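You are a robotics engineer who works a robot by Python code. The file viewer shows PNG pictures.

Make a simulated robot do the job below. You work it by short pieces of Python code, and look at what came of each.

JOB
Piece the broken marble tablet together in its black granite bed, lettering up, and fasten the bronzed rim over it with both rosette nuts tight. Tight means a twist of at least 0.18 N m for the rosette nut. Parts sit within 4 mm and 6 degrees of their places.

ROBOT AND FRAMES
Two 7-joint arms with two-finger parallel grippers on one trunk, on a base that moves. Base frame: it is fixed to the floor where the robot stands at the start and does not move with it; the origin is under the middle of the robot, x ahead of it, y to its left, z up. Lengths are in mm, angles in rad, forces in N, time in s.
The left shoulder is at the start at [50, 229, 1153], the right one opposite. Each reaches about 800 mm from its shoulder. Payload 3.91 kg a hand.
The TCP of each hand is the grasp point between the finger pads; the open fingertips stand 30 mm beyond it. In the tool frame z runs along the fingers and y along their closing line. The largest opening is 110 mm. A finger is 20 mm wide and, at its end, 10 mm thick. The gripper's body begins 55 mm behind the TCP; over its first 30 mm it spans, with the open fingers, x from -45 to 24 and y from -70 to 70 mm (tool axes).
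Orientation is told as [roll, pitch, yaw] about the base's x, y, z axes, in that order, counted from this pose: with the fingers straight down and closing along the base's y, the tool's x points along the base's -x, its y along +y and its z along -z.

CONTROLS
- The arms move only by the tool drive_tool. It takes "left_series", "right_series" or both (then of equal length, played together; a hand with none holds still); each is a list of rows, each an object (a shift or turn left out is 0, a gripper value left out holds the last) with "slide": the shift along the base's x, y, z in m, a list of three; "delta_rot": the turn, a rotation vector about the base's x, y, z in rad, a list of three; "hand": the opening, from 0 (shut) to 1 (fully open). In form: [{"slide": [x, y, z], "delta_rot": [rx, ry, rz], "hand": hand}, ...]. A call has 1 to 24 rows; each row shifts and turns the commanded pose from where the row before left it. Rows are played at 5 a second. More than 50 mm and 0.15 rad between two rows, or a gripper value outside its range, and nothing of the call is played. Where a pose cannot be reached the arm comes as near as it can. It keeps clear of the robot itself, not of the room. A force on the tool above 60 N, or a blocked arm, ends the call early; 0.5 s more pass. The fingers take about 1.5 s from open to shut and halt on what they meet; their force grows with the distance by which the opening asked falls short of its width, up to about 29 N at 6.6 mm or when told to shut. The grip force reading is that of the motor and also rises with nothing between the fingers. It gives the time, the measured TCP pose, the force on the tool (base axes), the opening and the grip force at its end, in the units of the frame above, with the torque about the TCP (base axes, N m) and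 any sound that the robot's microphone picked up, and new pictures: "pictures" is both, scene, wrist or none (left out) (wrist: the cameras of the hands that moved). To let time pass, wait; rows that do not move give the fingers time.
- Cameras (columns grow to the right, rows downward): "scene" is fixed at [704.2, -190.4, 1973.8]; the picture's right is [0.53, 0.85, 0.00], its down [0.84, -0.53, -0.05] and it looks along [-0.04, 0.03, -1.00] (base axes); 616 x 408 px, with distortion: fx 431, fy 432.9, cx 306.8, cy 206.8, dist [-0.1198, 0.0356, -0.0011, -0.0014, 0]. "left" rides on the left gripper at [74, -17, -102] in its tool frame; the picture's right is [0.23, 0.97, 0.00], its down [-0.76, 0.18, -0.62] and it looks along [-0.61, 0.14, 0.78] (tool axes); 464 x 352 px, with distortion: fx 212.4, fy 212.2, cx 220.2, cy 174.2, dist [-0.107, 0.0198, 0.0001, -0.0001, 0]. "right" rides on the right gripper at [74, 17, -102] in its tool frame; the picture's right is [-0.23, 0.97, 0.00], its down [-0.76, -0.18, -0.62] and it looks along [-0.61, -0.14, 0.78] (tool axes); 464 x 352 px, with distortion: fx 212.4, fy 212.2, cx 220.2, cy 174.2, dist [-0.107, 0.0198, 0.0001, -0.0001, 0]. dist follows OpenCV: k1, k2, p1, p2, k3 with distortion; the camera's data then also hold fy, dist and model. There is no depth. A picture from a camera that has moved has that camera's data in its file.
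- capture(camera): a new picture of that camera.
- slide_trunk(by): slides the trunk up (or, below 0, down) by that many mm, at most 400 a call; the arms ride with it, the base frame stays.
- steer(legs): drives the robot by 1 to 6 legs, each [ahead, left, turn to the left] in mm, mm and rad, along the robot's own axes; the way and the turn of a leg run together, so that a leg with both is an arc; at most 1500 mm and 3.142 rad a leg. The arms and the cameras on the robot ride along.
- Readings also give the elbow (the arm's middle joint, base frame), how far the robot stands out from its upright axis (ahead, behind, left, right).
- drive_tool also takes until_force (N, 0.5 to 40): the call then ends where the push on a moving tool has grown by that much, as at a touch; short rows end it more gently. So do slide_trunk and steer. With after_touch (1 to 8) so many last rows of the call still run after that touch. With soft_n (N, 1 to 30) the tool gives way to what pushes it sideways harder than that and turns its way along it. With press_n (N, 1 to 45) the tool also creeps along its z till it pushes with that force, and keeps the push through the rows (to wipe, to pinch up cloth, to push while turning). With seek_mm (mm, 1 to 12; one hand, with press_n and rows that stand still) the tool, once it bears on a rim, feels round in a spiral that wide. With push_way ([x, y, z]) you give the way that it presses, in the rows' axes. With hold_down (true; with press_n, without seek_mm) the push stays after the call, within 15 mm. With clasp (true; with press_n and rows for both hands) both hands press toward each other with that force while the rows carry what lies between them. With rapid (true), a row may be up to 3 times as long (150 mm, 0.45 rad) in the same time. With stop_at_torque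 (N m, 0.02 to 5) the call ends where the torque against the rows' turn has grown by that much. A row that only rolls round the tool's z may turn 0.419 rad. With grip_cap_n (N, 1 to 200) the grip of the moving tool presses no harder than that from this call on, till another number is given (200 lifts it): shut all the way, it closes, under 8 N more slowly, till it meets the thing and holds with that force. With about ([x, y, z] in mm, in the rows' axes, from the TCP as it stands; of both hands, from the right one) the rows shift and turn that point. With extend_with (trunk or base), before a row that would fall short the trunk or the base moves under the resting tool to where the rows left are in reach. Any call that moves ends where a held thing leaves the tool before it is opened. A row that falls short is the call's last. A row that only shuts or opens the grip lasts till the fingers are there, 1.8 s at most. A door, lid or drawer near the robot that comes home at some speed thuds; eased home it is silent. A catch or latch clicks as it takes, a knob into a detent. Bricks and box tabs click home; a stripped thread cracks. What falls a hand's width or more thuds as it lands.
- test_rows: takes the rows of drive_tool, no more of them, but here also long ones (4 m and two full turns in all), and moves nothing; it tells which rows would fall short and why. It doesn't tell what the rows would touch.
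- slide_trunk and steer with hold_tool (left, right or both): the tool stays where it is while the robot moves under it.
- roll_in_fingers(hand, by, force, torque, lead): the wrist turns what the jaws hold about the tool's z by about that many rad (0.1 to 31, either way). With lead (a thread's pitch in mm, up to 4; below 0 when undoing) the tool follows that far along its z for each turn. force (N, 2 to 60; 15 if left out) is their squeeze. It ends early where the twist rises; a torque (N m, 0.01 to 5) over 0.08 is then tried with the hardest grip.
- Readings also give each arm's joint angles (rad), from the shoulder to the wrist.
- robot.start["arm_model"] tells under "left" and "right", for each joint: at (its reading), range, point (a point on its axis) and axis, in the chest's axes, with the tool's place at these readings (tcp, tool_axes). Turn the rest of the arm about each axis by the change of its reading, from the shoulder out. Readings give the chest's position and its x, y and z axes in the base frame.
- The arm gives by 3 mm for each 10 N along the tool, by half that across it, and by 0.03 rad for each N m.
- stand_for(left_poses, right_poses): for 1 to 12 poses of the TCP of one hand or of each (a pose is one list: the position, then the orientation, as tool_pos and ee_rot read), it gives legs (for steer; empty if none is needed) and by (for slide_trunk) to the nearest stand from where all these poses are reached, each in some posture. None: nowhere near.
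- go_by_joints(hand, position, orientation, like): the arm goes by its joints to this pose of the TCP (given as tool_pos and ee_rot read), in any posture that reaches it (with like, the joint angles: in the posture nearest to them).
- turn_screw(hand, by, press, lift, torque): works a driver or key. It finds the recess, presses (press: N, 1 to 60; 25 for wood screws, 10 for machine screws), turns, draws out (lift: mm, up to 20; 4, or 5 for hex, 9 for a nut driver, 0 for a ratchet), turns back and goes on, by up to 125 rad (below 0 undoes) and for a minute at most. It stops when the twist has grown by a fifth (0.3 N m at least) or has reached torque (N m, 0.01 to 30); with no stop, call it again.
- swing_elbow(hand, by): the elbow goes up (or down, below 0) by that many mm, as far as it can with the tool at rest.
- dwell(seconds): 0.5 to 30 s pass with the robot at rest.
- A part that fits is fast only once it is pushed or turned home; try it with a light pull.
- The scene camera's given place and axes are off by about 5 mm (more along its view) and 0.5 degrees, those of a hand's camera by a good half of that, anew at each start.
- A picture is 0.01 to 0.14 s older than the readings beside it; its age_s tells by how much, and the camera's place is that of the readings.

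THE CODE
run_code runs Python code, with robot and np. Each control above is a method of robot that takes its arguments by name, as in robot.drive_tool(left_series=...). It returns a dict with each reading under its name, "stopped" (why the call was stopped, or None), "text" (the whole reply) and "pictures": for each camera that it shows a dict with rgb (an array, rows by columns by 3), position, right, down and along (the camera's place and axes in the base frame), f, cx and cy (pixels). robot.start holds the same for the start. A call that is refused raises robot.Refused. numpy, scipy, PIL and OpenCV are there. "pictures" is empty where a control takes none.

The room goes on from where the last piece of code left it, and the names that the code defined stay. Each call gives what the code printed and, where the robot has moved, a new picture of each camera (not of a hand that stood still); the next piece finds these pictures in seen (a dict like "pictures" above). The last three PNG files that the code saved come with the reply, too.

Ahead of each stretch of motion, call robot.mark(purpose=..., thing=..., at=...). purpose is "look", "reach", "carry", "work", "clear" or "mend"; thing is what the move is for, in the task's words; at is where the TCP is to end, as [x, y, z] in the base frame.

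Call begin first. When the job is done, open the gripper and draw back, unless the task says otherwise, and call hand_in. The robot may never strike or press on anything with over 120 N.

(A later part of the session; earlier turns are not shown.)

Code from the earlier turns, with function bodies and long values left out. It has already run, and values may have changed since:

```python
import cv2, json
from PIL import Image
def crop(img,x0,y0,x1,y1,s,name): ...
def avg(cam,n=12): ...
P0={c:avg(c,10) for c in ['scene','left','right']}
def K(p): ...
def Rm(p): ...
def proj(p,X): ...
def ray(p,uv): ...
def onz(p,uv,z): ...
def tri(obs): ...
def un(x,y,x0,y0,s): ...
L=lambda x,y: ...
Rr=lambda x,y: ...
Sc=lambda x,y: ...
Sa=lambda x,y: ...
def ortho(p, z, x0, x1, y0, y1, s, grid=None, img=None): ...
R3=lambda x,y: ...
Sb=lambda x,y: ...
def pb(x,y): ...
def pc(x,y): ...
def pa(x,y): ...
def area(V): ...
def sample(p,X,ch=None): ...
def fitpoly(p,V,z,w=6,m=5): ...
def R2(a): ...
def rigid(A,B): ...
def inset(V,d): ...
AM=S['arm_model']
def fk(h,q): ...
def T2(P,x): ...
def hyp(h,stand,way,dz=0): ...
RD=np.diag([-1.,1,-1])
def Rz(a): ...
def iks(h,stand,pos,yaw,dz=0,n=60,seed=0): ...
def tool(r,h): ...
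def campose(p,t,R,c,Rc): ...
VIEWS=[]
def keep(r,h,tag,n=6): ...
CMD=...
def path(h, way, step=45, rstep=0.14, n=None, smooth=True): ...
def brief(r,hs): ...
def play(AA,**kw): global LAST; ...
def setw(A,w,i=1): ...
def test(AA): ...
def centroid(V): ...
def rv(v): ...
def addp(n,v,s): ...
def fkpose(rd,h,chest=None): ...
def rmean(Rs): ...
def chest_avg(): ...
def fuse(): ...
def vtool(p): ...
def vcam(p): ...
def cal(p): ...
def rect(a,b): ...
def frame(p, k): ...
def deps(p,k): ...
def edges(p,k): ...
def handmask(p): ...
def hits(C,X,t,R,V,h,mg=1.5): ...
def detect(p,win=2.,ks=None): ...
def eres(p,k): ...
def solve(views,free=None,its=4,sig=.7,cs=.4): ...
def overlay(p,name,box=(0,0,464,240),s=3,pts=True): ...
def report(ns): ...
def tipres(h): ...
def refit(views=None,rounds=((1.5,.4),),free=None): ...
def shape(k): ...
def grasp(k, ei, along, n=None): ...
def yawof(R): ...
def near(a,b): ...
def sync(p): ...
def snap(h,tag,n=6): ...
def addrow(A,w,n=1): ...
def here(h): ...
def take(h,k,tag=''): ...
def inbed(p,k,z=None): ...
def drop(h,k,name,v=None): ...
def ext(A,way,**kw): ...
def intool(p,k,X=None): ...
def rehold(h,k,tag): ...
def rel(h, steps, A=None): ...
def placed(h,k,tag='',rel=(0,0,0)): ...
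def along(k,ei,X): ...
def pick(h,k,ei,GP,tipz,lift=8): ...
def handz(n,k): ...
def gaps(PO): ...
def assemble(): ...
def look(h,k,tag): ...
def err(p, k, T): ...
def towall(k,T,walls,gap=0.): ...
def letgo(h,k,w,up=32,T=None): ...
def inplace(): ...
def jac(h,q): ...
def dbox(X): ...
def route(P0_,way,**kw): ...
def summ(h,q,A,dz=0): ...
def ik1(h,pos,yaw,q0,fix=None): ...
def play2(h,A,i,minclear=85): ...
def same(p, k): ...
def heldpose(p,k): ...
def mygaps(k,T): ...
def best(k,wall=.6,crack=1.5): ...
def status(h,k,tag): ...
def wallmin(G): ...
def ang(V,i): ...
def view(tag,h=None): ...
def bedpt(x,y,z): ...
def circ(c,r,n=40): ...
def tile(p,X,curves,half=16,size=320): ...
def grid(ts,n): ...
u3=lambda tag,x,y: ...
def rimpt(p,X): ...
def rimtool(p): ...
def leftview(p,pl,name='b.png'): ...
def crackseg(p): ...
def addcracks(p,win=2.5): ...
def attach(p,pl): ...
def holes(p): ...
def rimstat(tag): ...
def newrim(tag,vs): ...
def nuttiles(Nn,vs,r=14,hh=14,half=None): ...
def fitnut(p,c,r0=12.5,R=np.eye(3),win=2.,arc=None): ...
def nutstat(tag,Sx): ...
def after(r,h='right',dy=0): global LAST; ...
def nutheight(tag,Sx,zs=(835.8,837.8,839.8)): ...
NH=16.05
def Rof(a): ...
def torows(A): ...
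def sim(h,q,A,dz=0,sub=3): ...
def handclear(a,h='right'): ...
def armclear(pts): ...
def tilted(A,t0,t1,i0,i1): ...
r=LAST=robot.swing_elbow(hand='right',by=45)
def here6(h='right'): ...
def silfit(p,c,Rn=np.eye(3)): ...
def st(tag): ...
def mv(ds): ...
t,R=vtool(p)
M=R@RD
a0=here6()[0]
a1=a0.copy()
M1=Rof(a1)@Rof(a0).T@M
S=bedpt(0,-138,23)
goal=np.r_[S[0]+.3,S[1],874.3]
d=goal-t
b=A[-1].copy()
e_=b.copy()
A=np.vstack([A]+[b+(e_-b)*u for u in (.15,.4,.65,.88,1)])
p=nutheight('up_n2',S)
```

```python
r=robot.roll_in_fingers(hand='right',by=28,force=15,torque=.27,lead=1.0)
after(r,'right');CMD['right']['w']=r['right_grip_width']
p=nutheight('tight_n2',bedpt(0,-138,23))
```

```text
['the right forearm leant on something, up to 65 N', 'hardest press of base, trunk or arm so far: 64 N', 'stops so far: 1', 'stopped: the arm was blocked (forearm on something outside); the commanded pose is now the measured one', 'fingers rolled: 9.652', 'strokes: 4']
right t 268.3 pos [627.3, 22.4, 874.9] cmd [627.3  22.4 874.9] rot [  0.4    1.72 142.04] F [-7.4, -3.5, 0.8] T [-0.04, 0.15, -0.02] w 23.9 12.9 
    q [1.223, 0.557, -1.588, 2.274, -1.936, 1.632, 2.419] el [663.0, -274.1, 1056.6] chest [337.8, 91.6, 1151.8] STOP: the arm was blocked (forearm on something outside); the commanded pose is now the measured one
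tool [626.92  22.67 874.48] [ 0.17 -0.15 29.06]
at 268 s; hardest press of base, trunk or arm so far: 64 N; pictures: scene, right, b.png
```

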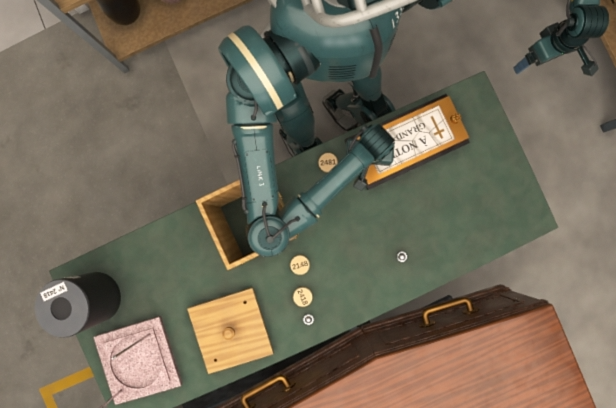

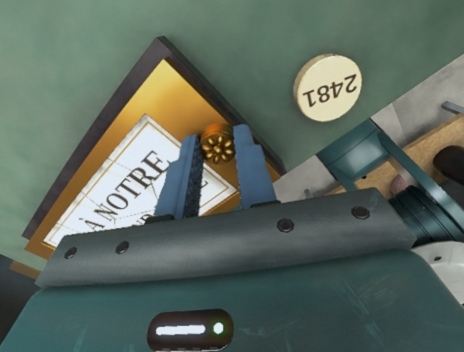

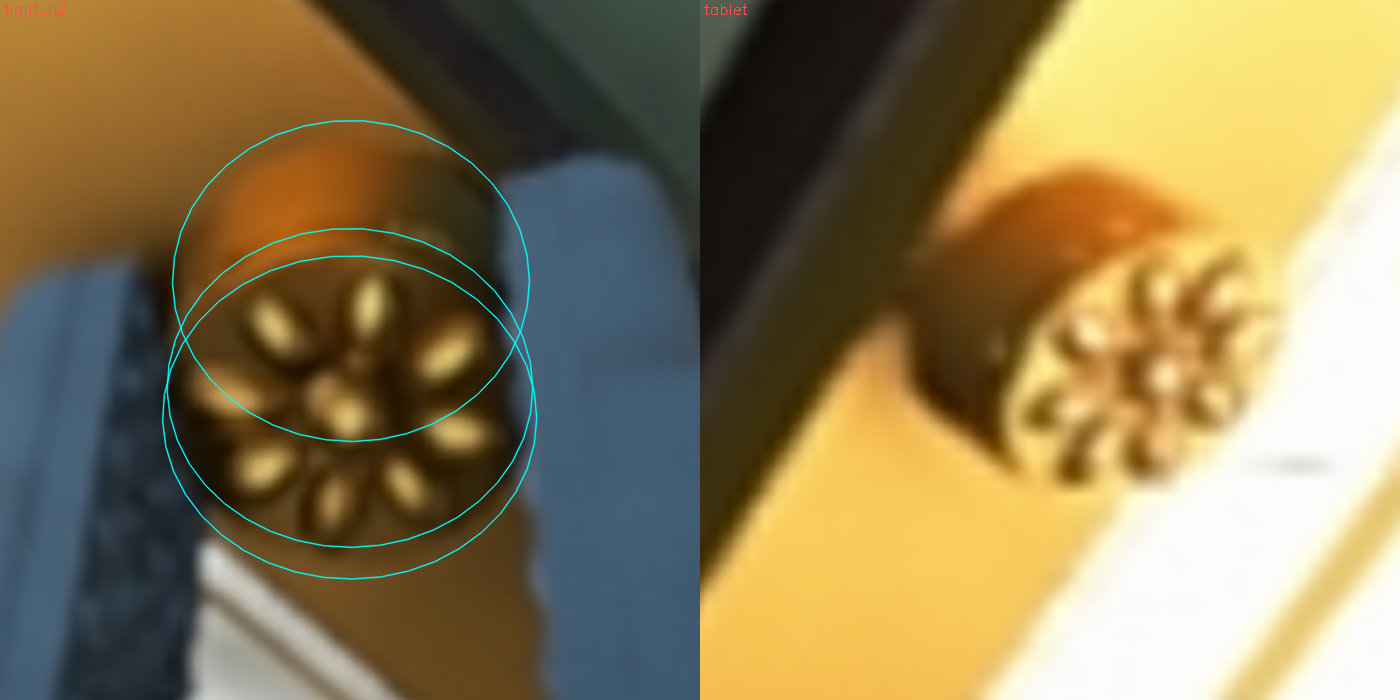

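```python
print(r['text'])
sc=avg('scene',4)
a=P0['scene']['rgb'];b=sc['rgb']
cr=lambda im:cv2.resize(np.ascontiguousarray(im[150:330,170:350]).astype(np.uint8),None,fx=4,fy=4,interpolation=cv2.INTER_CUBIC)
Image.fromarray(np.hstack([cr(a),cr(b)])).save('a.png')
for v in VIEWS[-22:]:
    print(v['tag'],v['h'],[k for k in v.keys()] if v is VIEWS[-1] else '', np.round(v['q'],2) if 'q' in v else '')
q=np.array(LAST['right_joint angles']);o=sim('right',q,np.vstack([here6(),here6()]));print(o[-1][1].round(),armclear(o[-1][1]))
```

```text
t: 268.3
left_tool_pos: [656.0, 502.0, 984.1]
left_ee_rot: [0.002, 0.003, 3.003]
left_contact_force: [-0.6, 1.0, 0.4]
left_ft_torque: [-0.02, -0.02, 0.01]
left_grip_width: 93.2
left_grasp_force: 0.0
left_joint angles: [2.087, 1.562, -2.014, 2.124, -1.529, 1.635, 0.379]
left_elbow: [387.6, 632.3, 1155.1]
right_tool_pos: [627.3, 22.4, 874.9]
right_ee_rot: [0.007, 0.03, 2.479]
right_contact_force: [-7.4, -3.5, 0.8]
right_ft_torque: [-0.04, 0.15, -0.02]
right_grip_width: 23.9
right_grasp_force: 12.9
right_joint angles: [1.223, 0.557, -1.588, 2.274, -1.936, 1.632, 2.419]
right_elbow: [663.0, -274.1, 1056.6]
the right forearm leant on something, up to 65 N
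trunk travel left (down, up): [-372.0, 131.0]
robot x, y, heading: [337.8, 89.7, 0.046]
stands out: [435.0, 295.0, 603.0, 429.0]
chest position: [337.8, 91.6, 1151.8]
chest axes: [[0.999, 0.0438, 0.0036], [-0.0438, 0.999, -0.0041], [-0.0038, 0.0039, 1.0]]
hardest press of base, trunk or arm so far: 64 N
stops so far: 1
stopped: the arm was blocked (forearm on something outside); the commanded pose is now the measured one
fingers rolled: 9.652
strokes: 4
on_rim3 scene  
after_rim right  [ 1.65  0.04 -1.87  1.88 -1.58  1.26  0.44]
after_rim left  [ 2.09  1.56 -2.01  2.12 -1.53  1.64  0.38]
after_rim scene  
hover_n1 right  [ 1.47  0.15 -1.82  0.64 -1.42  1.34 -1.57]
at_n1 right  [ 1.43  0.15 -1.83  0.65 -1.43  1.3  -1.55]
lift_n1 right  [ 1.45  0.16 -1.83  0.68 -1.43  1.31 -1.54]
over_n1 right  [ 1.55 -0.37 -1.81  1.28 -1.52  1.34 -1.64]
on_n1 right  [ 1.53 -0.37 -1.83  1.27 -1.53  1.33 -1.64]
on2_n1 right  [ 1.53 -0.37 -1.83  1.27 -1.54  1.32 -1.64]
turn_n1 right  [ 1.58 -0.38 -1.88  1.27 -1.46  1.27  2.56]
roll_n1 right  [ 1.52 -0.38 -1.83  1.26 -1.55  1.34 -0.53]
roll2_n1 right  [ 1.54 -0.38 -1.84  1.26 -1.53  1.32  1.62]
hover_n2 right  [ 1.72  1.14 -2.15  1.48 -1.34  1.42  0.41]
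at_n2 right  [ 1.67  1.13 -2.15  1.47 -1.34  1.37  0.4 ]
lift_n2 right  [ 1.69  1.14 -2.14  1.48 -1.34  1.4   0.4 ]
hov_n2 right  [ 1.74  0.5  -2.03  2.1  -1.29  1.15  1.58]
hov_n2b right  [ 1.72  0.49 -2.04  2.08 -1.31  1.14  1.57]
hov_n2c right  [ 1.72  0.49 -2.05  2.08 -1.31  1.14  1.58]
on_n2 right  [ 1.71  0.49 -2.05  2.07 -1.32  1.13  1.57]
up_n2 right  [ 1.79  0.42 -2.12  2.28 -1.73  1.1   1.73]
tight_n2 right ['position', 'right', 'down', 'along', 'f', 'cx', 'cy', 'fy', 'dist', 'model', 'age_s', 'rgb', 'f32', 'h', 't', 'R', 'tag', 'w', 'q', 'rd', 'state', 'cmd', 'fk', 'Rf', 'tc', 'tf', 'id', 'obs', 'crk'] [ 1.22  0.56 -1.59  2.27 -1.94  1.63  2.42]
[[ 398.  -74. 1152.]
 [ 401. -138. 1152.]
 [ 476. -185. 1125.]
 [ 663. -276. 1058.]
 [ 664. -178. 1056.]
 [ 627.   22. 1065.]
 [ 627.   22. 1010.]] 53.06404713924394
at 268 s; hardest press of base, trunk or arm so far: 64 N; pictures: a.png
```

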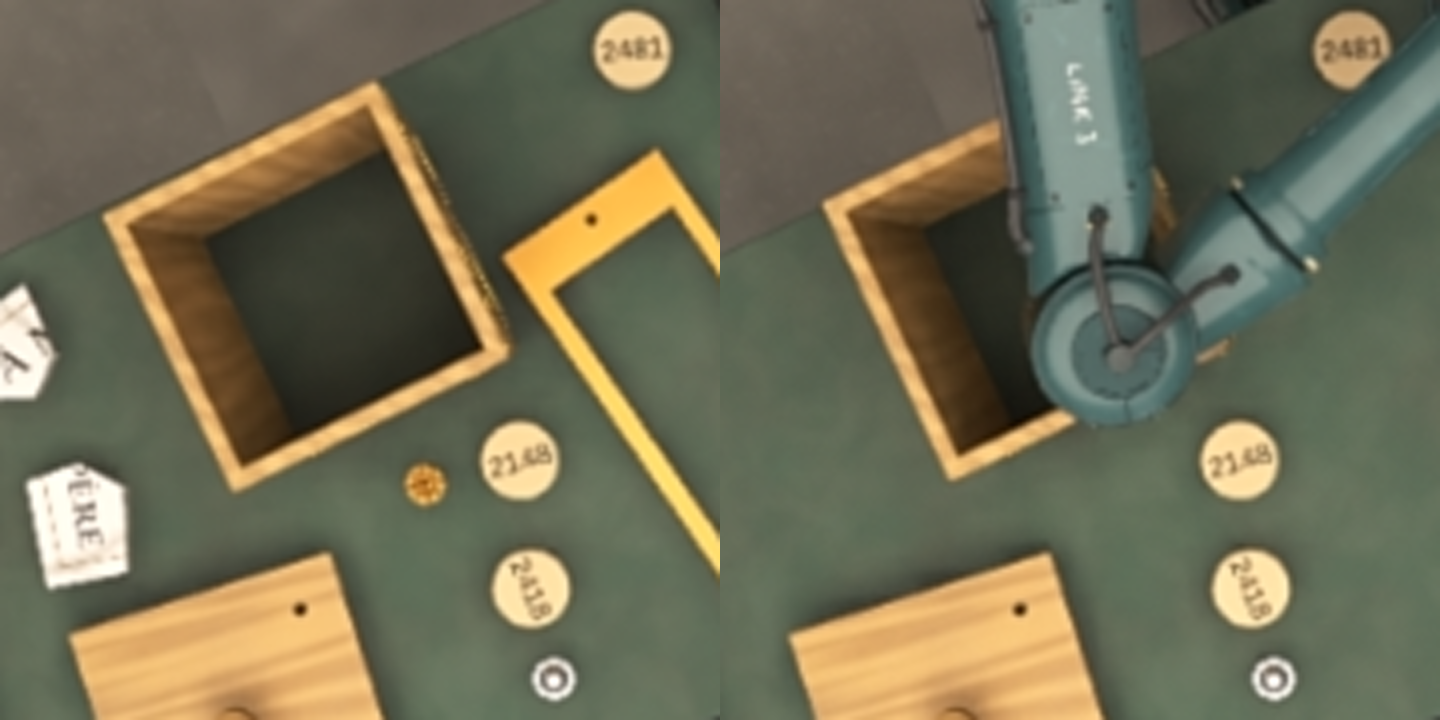

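```python
robot.mark(purpose='mend',thing='right elbow off the wooden box',at=[627.3,22.4,874.9])
r=robot.swing_elbow(hand='right',by=130)
after(r,'right')
sc=avg('scene',4);Image.fromarray(np.hstack([cr(a),cr(sc['rgb'])])).save('a.png')
```

```text
['the right forearm leant on something, up to 49 N', 'hardest press of base, trunk or arm so far: 64 N', 'stops so far: 1']
right t 269.7 pos [627.7, 21.9, 874.8] cmd [627.7  21.9 874.8] rot [  0.29   0.69 142.04] F [-3.0, 5.0, -0.2] T [0.13, 0.08, -0.01] w 23.3 28.1 
    q [1.742, 0.436, -2.072, 2.278, -1.738, 1.157, 2.545] el [690.7, -241.3, 1191.1] chest [340.5, 88.0, 1151.6] STOP: None
at 270 s; hardest press of base, trunk or arm so far: 64 N; pictures: scene, a.png
```

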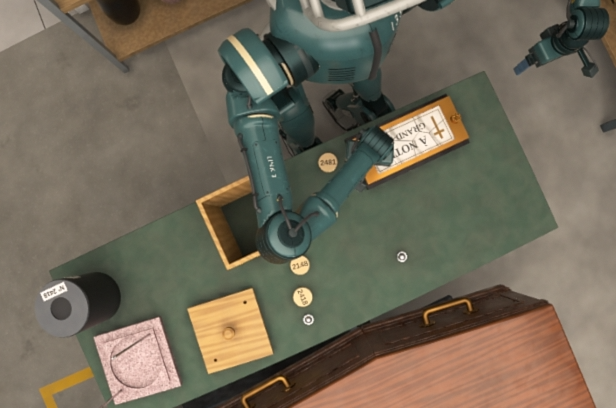

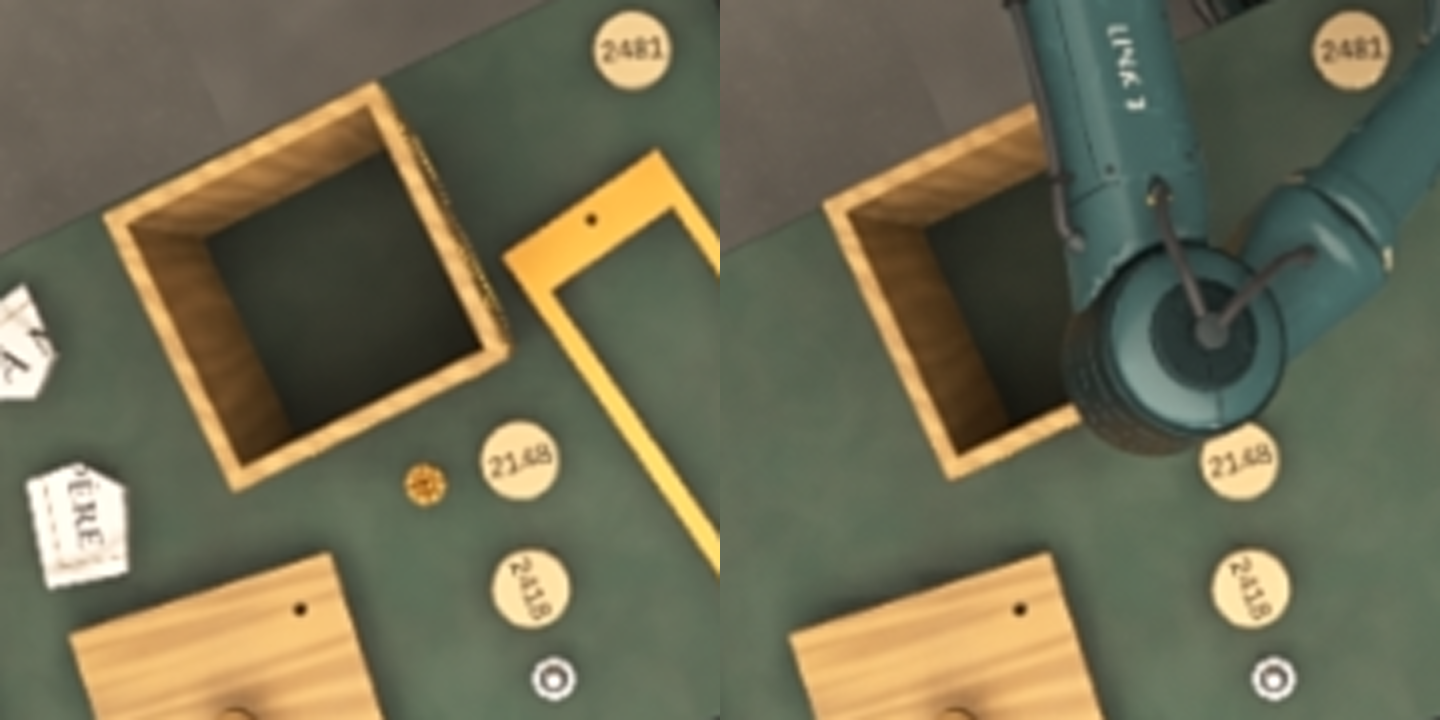

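```python
CMD['right']['w']=0.;print(CMD['right'],CMD['left'],LAST['left_tool_pos'])
yr=CMD['right']['yaw']
S=bedpt(0,-138,23)
AR=addrow(here('right'),45)
AR=ext(AR,[(628,22,935,yr,45),(800,-190,1030,yr,45)],step=34)
AL=path('left',[(645,200,965,172,60),(S[0],S[1]+25,935,172,45),(S[0],S[1],900,172,45)],step=32)
AL=np.vstack([AL[:1]]*2+[AL])
print(len(AR),len(AL))
qr=np.array(LAST['right_joint angles']);ql=np.array(LAST['left_joint angles'])
print(summ('right',qr,AR)[1]);print(summ('left',ql,AL)[1])
n=len(AL);AR2=np.vstack([AR]+[AR[-1:]]*(n-len(AR)))
print(np.linalg.norm(AR2[:,:3]-AL[:,:3],axis=1).round())
print(robot.test_rows(left_series=torows(AL),right_series=torows(AR2))['text'])
o=sim('left',ql,AL);print(o[-1][1].round());print(AM['left']['range'])
```

```text
{'p': array([627.7,  21.9, 874.8]), 'yaw': np.float64(-217.9637625870689), 'w': 0.0} {'p': array([660., 500., 985.]), 'yaw': np.float64(172.0), 'w': np.float64(93.0)} [658.6, 499.8, 985.3]
13 19
err 0 clear 159 hand 60 marg [0.91 0.85 0.49 0.19 1.12 0.48 0.47] maxstep 0.12 end [ 2.05  1.02 -1.97  1.81 -1.33  1.53  1.44] el [ 572. -386. 1227.]
err 0 clear 254 hand 169 marg [0.88 0.35 0.54 0.16 1.34 0.37 1.28] maxstep 0.12 end [ 1.74 -0.06 -1.9   1.89 -1.51  1.2   1.72] el [ 687.  297. 1198.]
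[492. 492. 486. 459. 447. 438. 431. 425. 420. 417. 415. 415. 417. 391. 367. 344. 323. 308. 304.]
every row is in reach
[[ 383.  255. 1152.]
 [ 381.  319. 1152.]
 [ 472.  318. 1168.]
 [ 687.  297. 1198.]
 [ 681.  205. 1165.]
 [ 627.   23. 1090.]
 [ 627.   23. 1035.]]
[[-1.15192, 2.96706], [-0.40143, 2.56563], [-2.56563, 2.56563], [0.03491, 2.51327], [-2.86234, 2.86234], [-2.00713, 2.00713], [-3.00197, 3.00197]]
at 270 s; hardest press of base, trunk or arm so far: 64 N; pictures: scene
```

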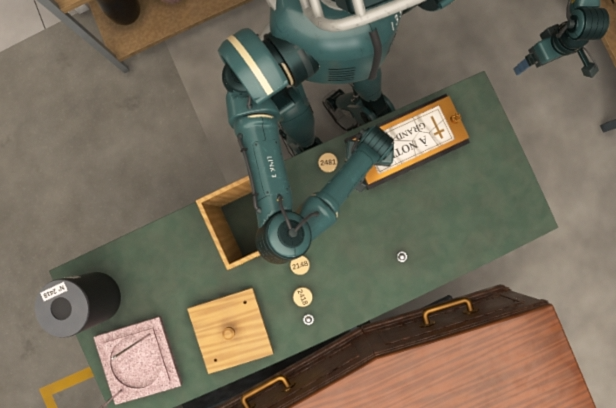

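```python
robot.mark(purpose='mend',thing='second rosette nut, taken over by the left hand',at=[float(S[0]),float(S[1]),873.0])
AL=path('left',[(675,260,970,172,62),(S[0]+5,S[1]+25,935,172,45),(S[0],S[1],897,172,45)],step=32)
AL=np.vstack([AL[:1]]*2+[AL])
r=play({'right':AR,'left':AL})
def look(h,tag):
    p=snap(h,tag);refit([p],((3,1),))
    try: addcracks(p)
    except Exception as e: print('no cracks',e)
    refit([p]);S=bedpt(0,-138,23);t,R=vtool(p);print(h,'tool',t,'tool-stud',t-S,'axis',np.degrees((R@RD)[:2,2]))
    cv=[circ(np.r_[S[:2],z+NH],12.5) for z in (836.2,840.2)]+[circ(np.r_[S[:2],836.2],13.0)]
    return p,tile(p,S,cv,35,700)
pL,im=look('left','L_over_n2');Image.fromarray(im).save('b.png');overlay(pL,'a.png')
```

```text
["left joints allow a turn about the tool's z of: [4.712, -1.222]", "right joints allow a turn about the tool's z of: [1.571, -4.363]", 'hardest press of base, trunk or arm so far: 64 N', 'stops so far: 1']
right t 274.7 pos [800.9, -191.0, 1028.1] cmd [ 800. -190. 1030.] rot [  0.63   1.32 142.09] F [0.1, -1.0, -0.7] T [0.02, 0.03, -0.02] w 44.9 0.1 
    q [2.047, 1.021, -1.967, 1.817, -1.358, 1.536, 1.449] el [574.6, -384.7, 1222.3] chest [340.7, 87.8, 1151.6] STOP: None
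left t 274.7 pos [626.3, 23.7, 895.6] cmd [626.8  22.8 897. ] rot [ -0.11  -0.17 172.12] F [0.1, -0.1, -0.4] T [-0.04, -0.02, -0.03] w 44.1 0.0 
    q [1.733, -0.051, -1.904, 1.888, -1.517, 1.199, 1.723] el [687.2, 300.3, 1193.2] chest [340.7, 87.8, 1151.6] STOP: None
left tool [626.36  24.4  896.47] tool-stud [-0.43  1.59 50.83] axis [ 0.06 -0.13]
at 275 s; hardest press of base, trunk or arm so far: 64 N; pictures: scene, right, left, b.png, a.png
```

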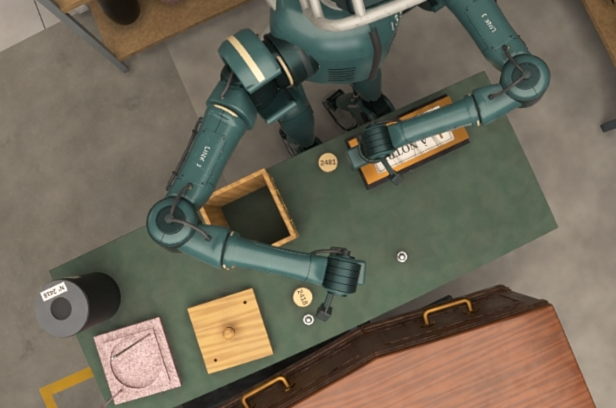

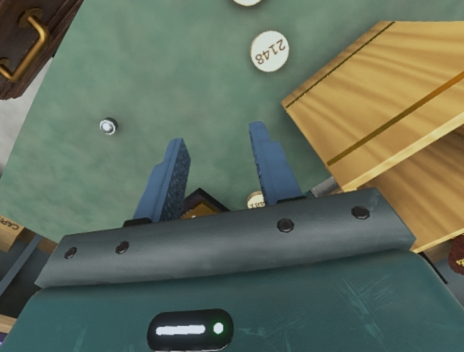

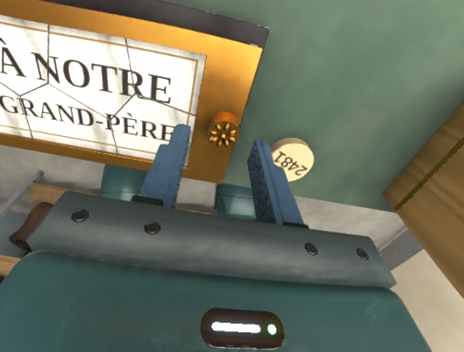

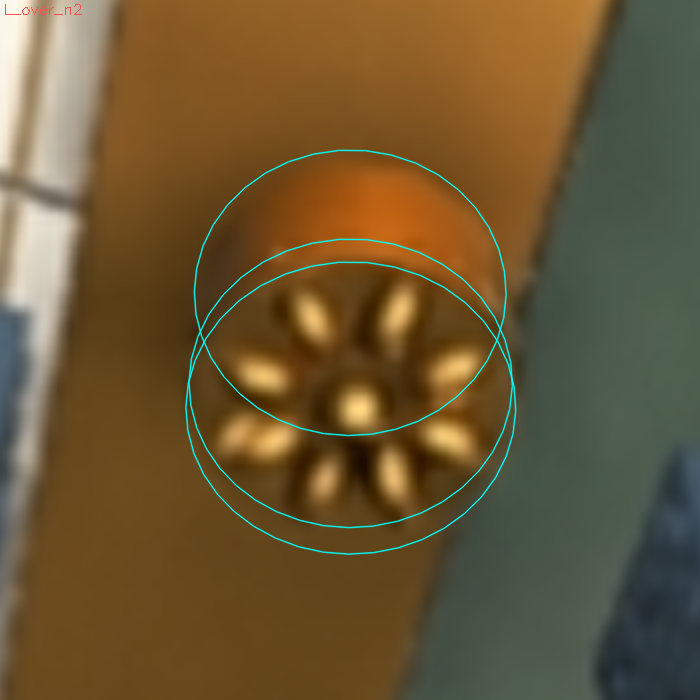

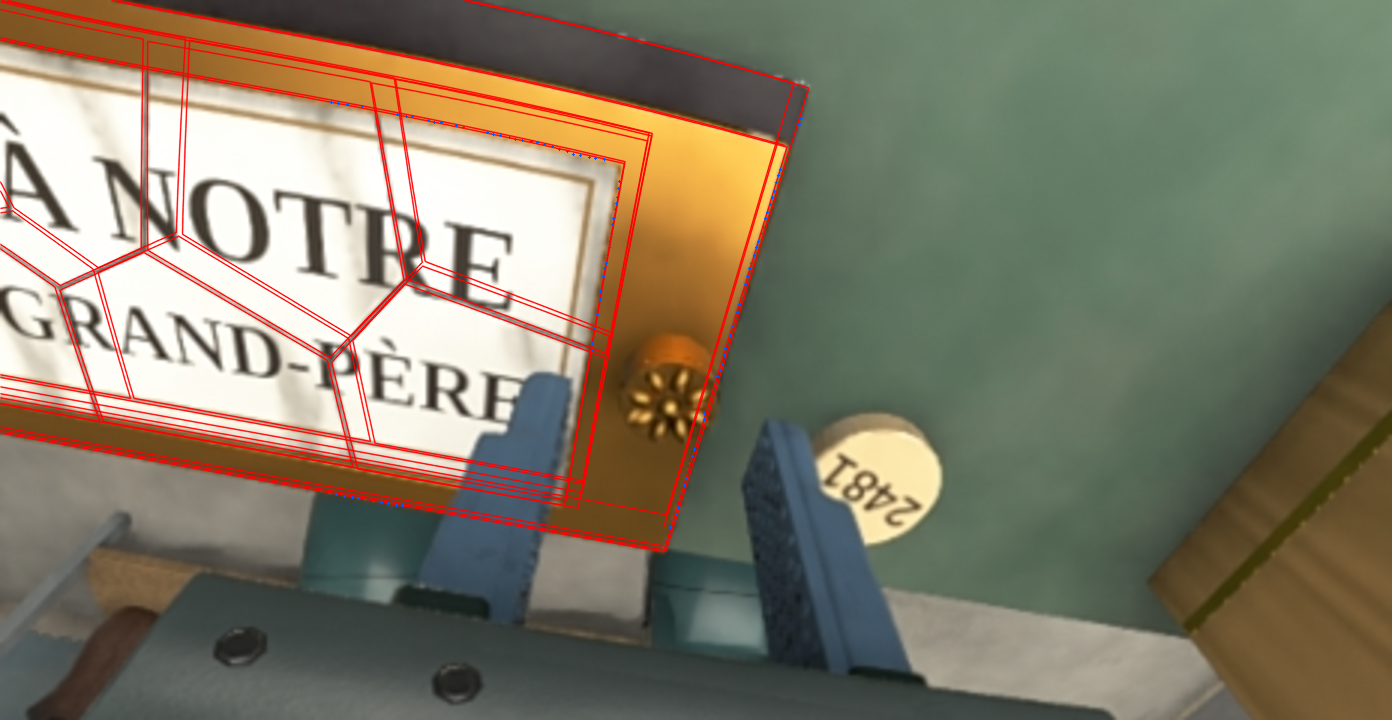

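```python
robot.mark(purpose='reach',thing='second rosette nut',at=[float(S[0]),float(S[1]),873.0])
c=CMD['left']['p']
A=path('left',[(c[0]+.3,c[1]-1.8,c[2]-23.3,172,35)],step=8)
r=play({'left':A})
pL,im=look('left','L_at_n2');Image.fromarray(im).save('b.png')
```

```text
["left joints allow a turn about the tool's z of: [4.712, -1.222]", 'hardest press of base, trunk or arm so far: 64 N', 'stops so far: 1']
left t 275.7 pos [625.5, 21.7, 873.2] cmd [627.1  21.  873.7] rot [  0.    -0.17 172.12] F [-0.4, -0.6, 0.2] T [0.0, 0.03, 0.01] w 34.9 0.0 
    q [1.689, -0.075, -1.946, 1.862, -1.562, 1.169, 1.733] el [687.9, 291.1, 1180.8] chest [340.7, 87.6, 1151.6] STOP: None
left tool [625.69  21.   873.42] tool-stud [-1.11 -1.81 27.71] axis [ 0.09 -0.08]
at 276 s; hardest press of base, trunk or arm so far: 64 N; pictures: scene, left, b.png
```

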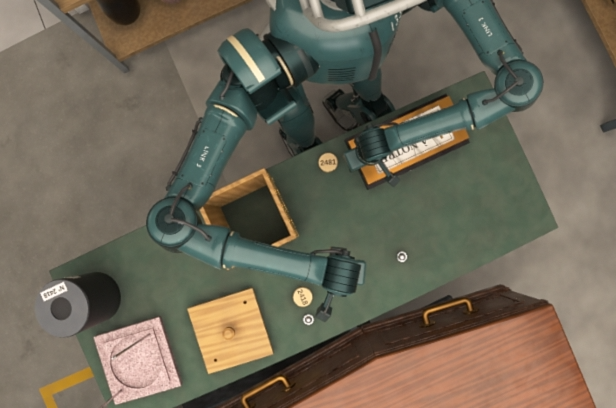

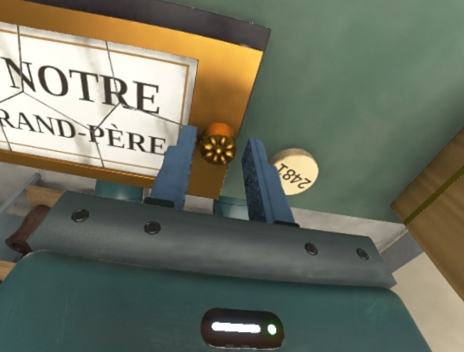

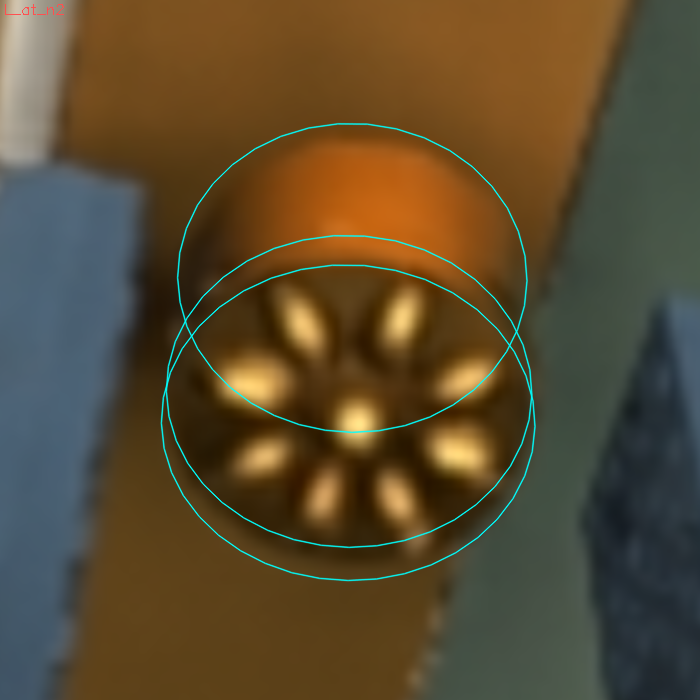

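```python
c=CMD['left']['p']
A=path('left',[(c[0]+.9,c[1]+1.3,c[2]-.3,172,31)],step=8)
r=play({'left':A})
pL,im=look('left','L_at_n2b');Image.fromarray(im).save('b.png')
```

```text
["left joints allow a turn about the tool's z of: [4.712, -1.222]", 'hardest press of base, trunk or arm so far: 64 N', 'stops so far: 1']
left t 276.4 pos [626.7, 21.6, 872.6] cmd [628.   22.3 873.4] rot [  0.    -0.17 172.12] F [0.5, -0.2, 0.4] T [0.03, 0.0, 0.0] w 30.9 0.1 
    q [1.691, -0.07, -1.948, 1.864, -1.562, 1.169, 1.73] el [689.0, 289.5, 1180.1] chest [340.7, 87.6, 1151.6] STOP: None
left tool [626.51  22.27 873.48] tool-stud [-0.3  -0.55 27.74] axis [ 0.12 -0.04]
at 276 s; hardest press of base, trunk or arm so far: 64 N; pictures: scene, left, b.png
```

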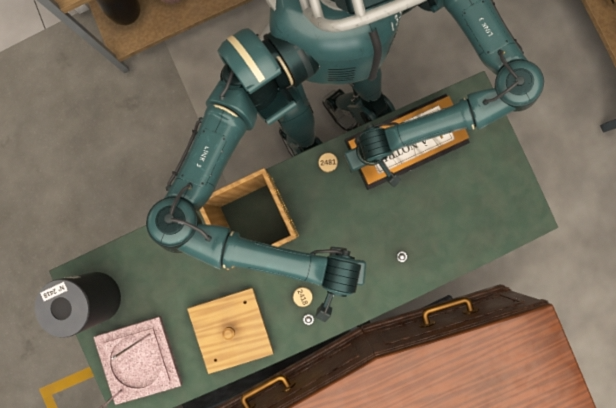

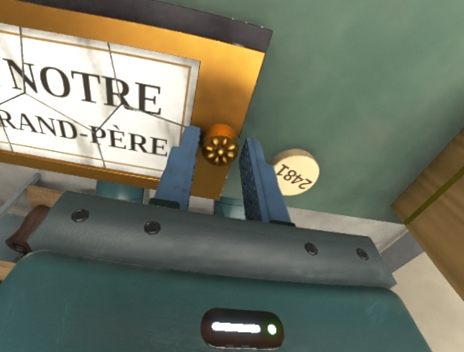

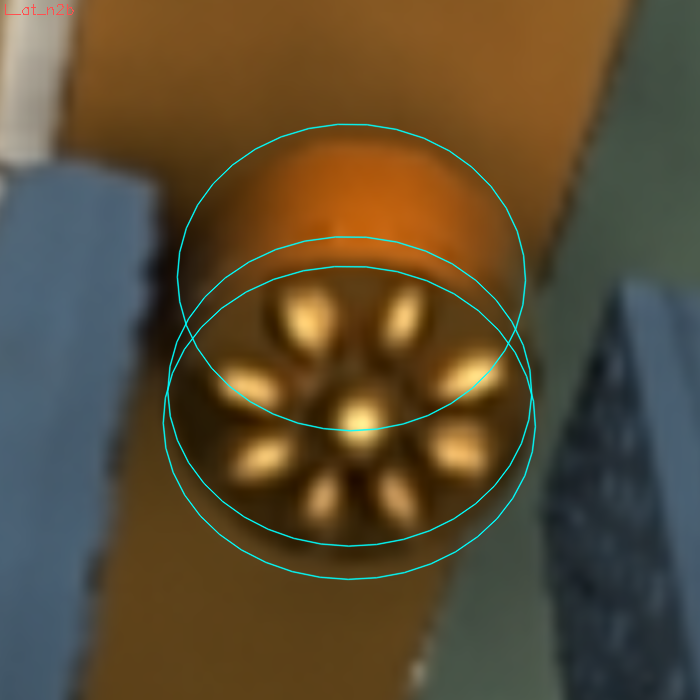

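```python
robot.mark(purpose='work',thing='second rosette nut',at=[float(S[0]),float(S[1]),871.5])
r=robot.roll_in_fingers(hand='left',by=12,force=15,torque=.27,lead=1.0)
after(r,'left');CMD['left']['w']=r['left_grip_width'];print(r['right_elbow'])
pL,im=look('left','L_roll');Image.fromarray(im).save('b.png')
```

```text
['hardest press of base, trunk or arm so far: 64 N', 'stops so far: 1', 'fingers rolled: 8.988', 'strokes: 5', 'stopped: the twist at the wrist rose to the torque asked for']
left t 301.1 pos [627.1, 22.0, 873.1] cmd [627.1  22.  873.1] rot [ 0.06 -0.06 28.93] F [-0.9, -0.4, -0.9] T [0.04, -0.02, 0.01] w 39.4 0.0 
    q [1.564, -0.028, -1.852, 1.862, -1.66, 1.306, -0.777] el [688.5, 302.5, 1143.5] chest [340.7, 87.6, 1151.6] STOP: the twist at the wrist rose to the torque asked for
[574.6, -384.7, 1222.3]
left tool [627.05  22.76 872.17] tool-stud [ 0.25 -0.07 26.39] axis [ 0.01 -0.11]
at 301 s; hardest press of base, trunk or arm so far: 64 N; pictures: scene, left, b.png
```

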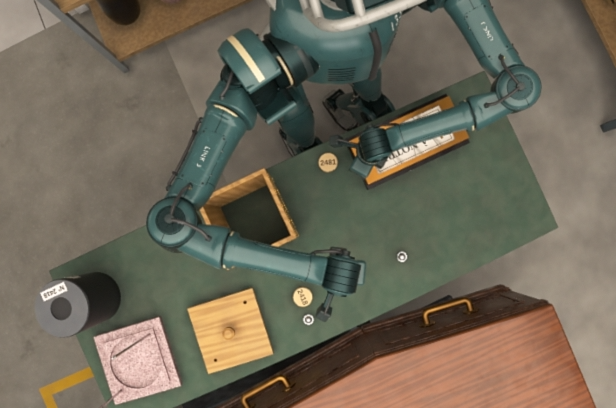

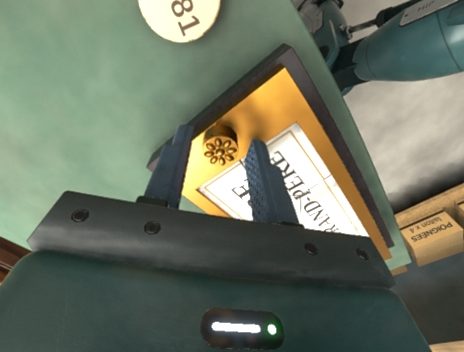

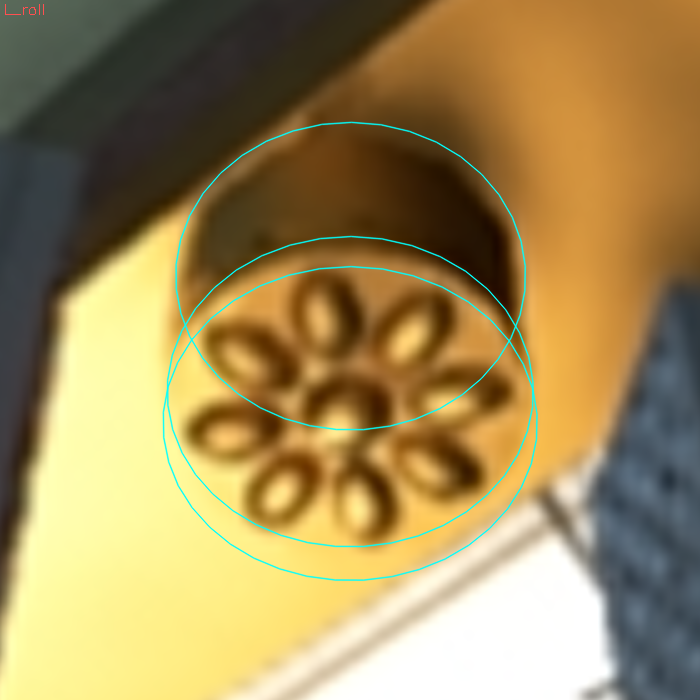

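```python
c=CMD['left']['p'];y=CMD['left']['yaw'];print(y)
A=path('left',[(c[0],c[1],935,y,60),(675,250,975,y+25,80),(665,450,990,y+45,80)],step=36)
print(summ('left',np.array(LAST['left_joint angles']),A)[1]);tx=robot.test_rows(left_series=torows(A))['text'];print(tx)
if tx.startswith('every row'):
    robot.mark(purpose='clear',thing='second rosette nut',at=[665,450,990])
    r=play({'left':A})
    sc=avg('scene',6)
    Image.fromarray(np.vstack([cv2.resize(np.ascontiguousarray(x[50:408,20:580]).astype(np.uint8),None,fx=2,fy=2,interpolation=cv2.INTER_CUBIC) for x in (P0['scene']['rgb'],sc['rgb'])])).save('a.png')
    Image.fromarray(cv2.resize(np.ascontiguousarray(sc['rgb'][85:200,335:480][::-1,::-1]).astype(np.uint8),None,fx=7,fy=7,interpolation=cv2.INTER_CUBIC)).save('b.png')
```

```text
28.934368654106578
err 0 clear 256 hand 166 marg [1.1  0.39 0.78 0.23 1.27 0.39 1.85] maxstep 0.13 end [ 1.87  1.45 -1.78  2.19 -1.49  1.62 -1.15] el [ 422.  627. 1165.]
every row is in reach
["left joints allow a turn about the tool's z of: [1.745, -4.014]", 'hardest press of base, trunk or arm so far: 64 N', 'stops so far: 1']
left t 304.4 pos [666.7, 450.5, 989.6] cmd [665. 450. 990.] rot [ 0.11  0.34 73.91] F [-0.5, -0.2, 0.2] T [0.03, 0.03, -0.01] w 78.9 0.0 
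    q [1.834, 1.454, -1.749, 2.183, -1.492, 1.621, -1.168] el [420.6, 624.2, 1164.0] chest [340.9, 87.5, 1151.2] STOP: None
at 304 s; hardest press of base, trunk or arm so far: 64 N; pictures: scene, left, a.png, b.png
```

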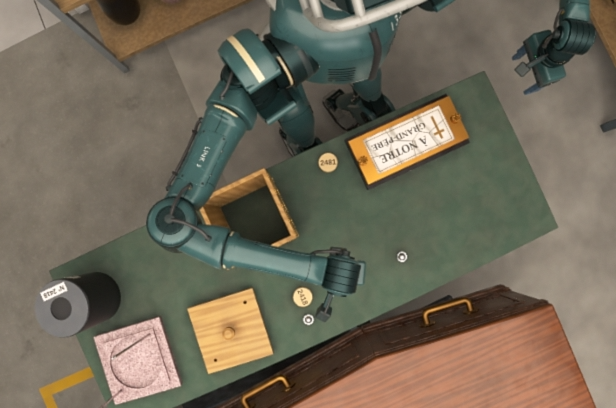

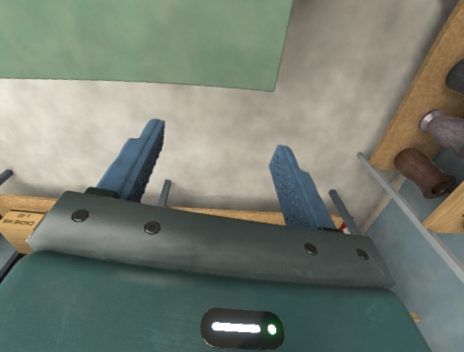

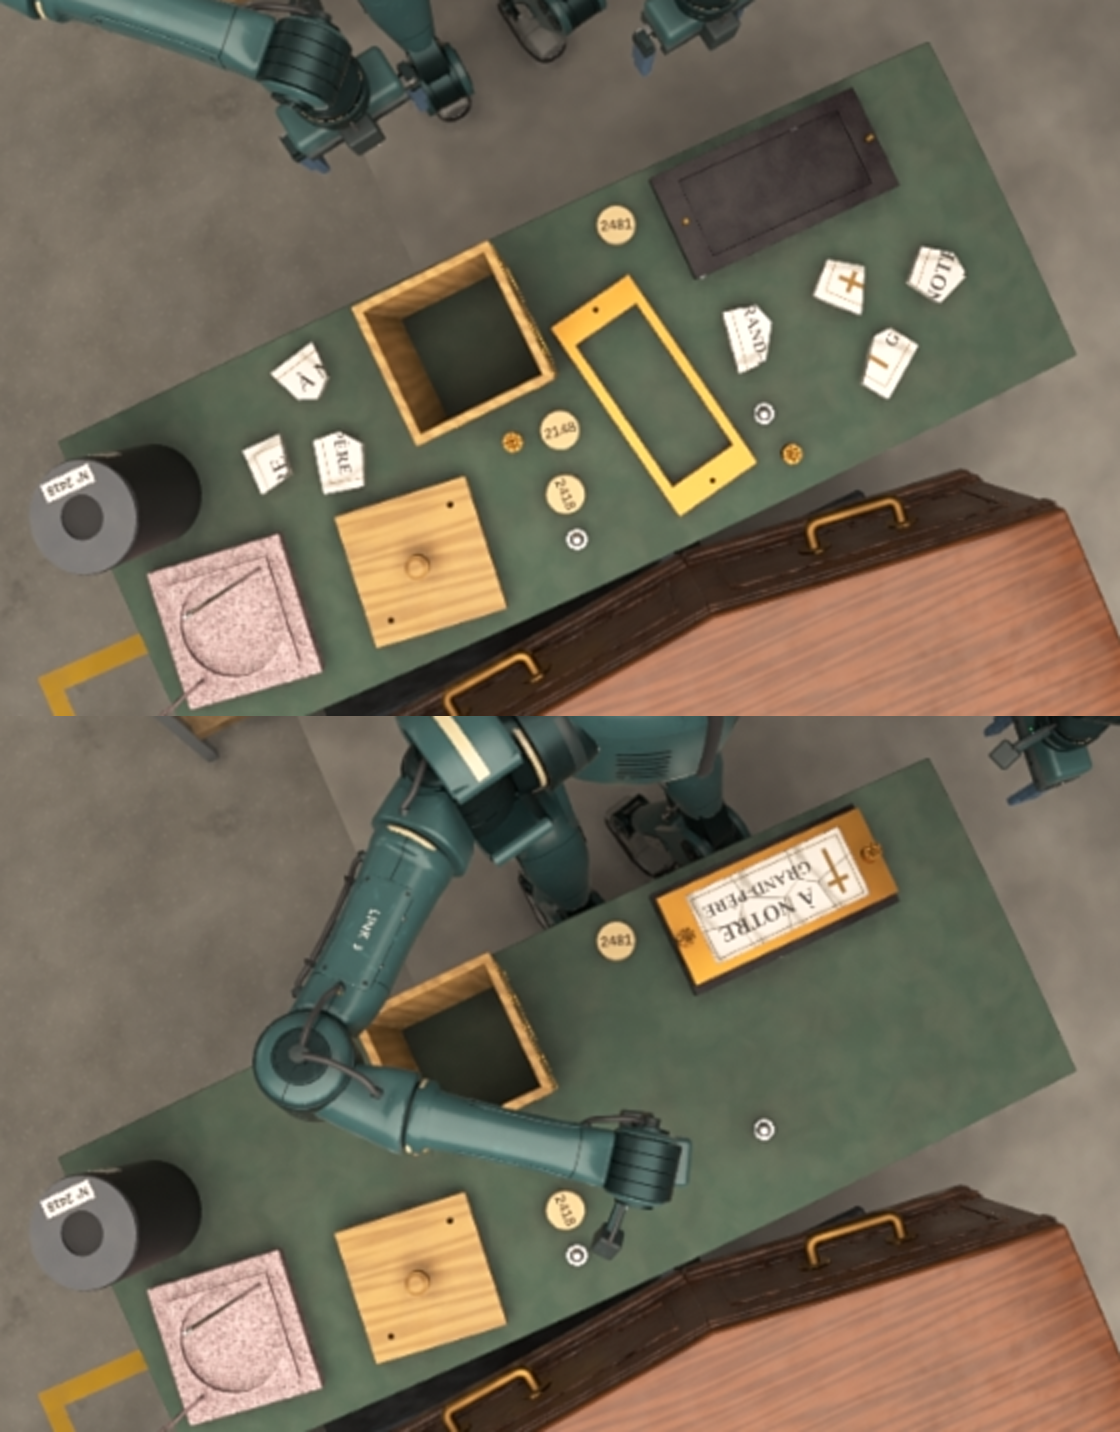

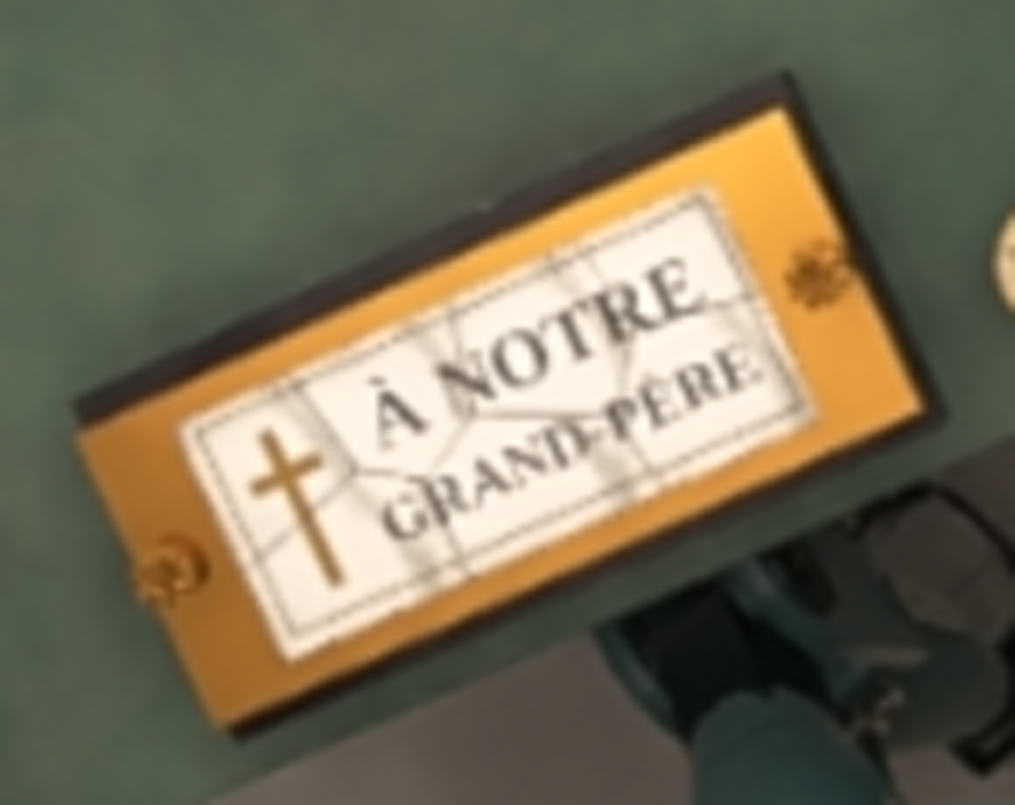

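Request:
hand_in()

```text
Handed in.
```

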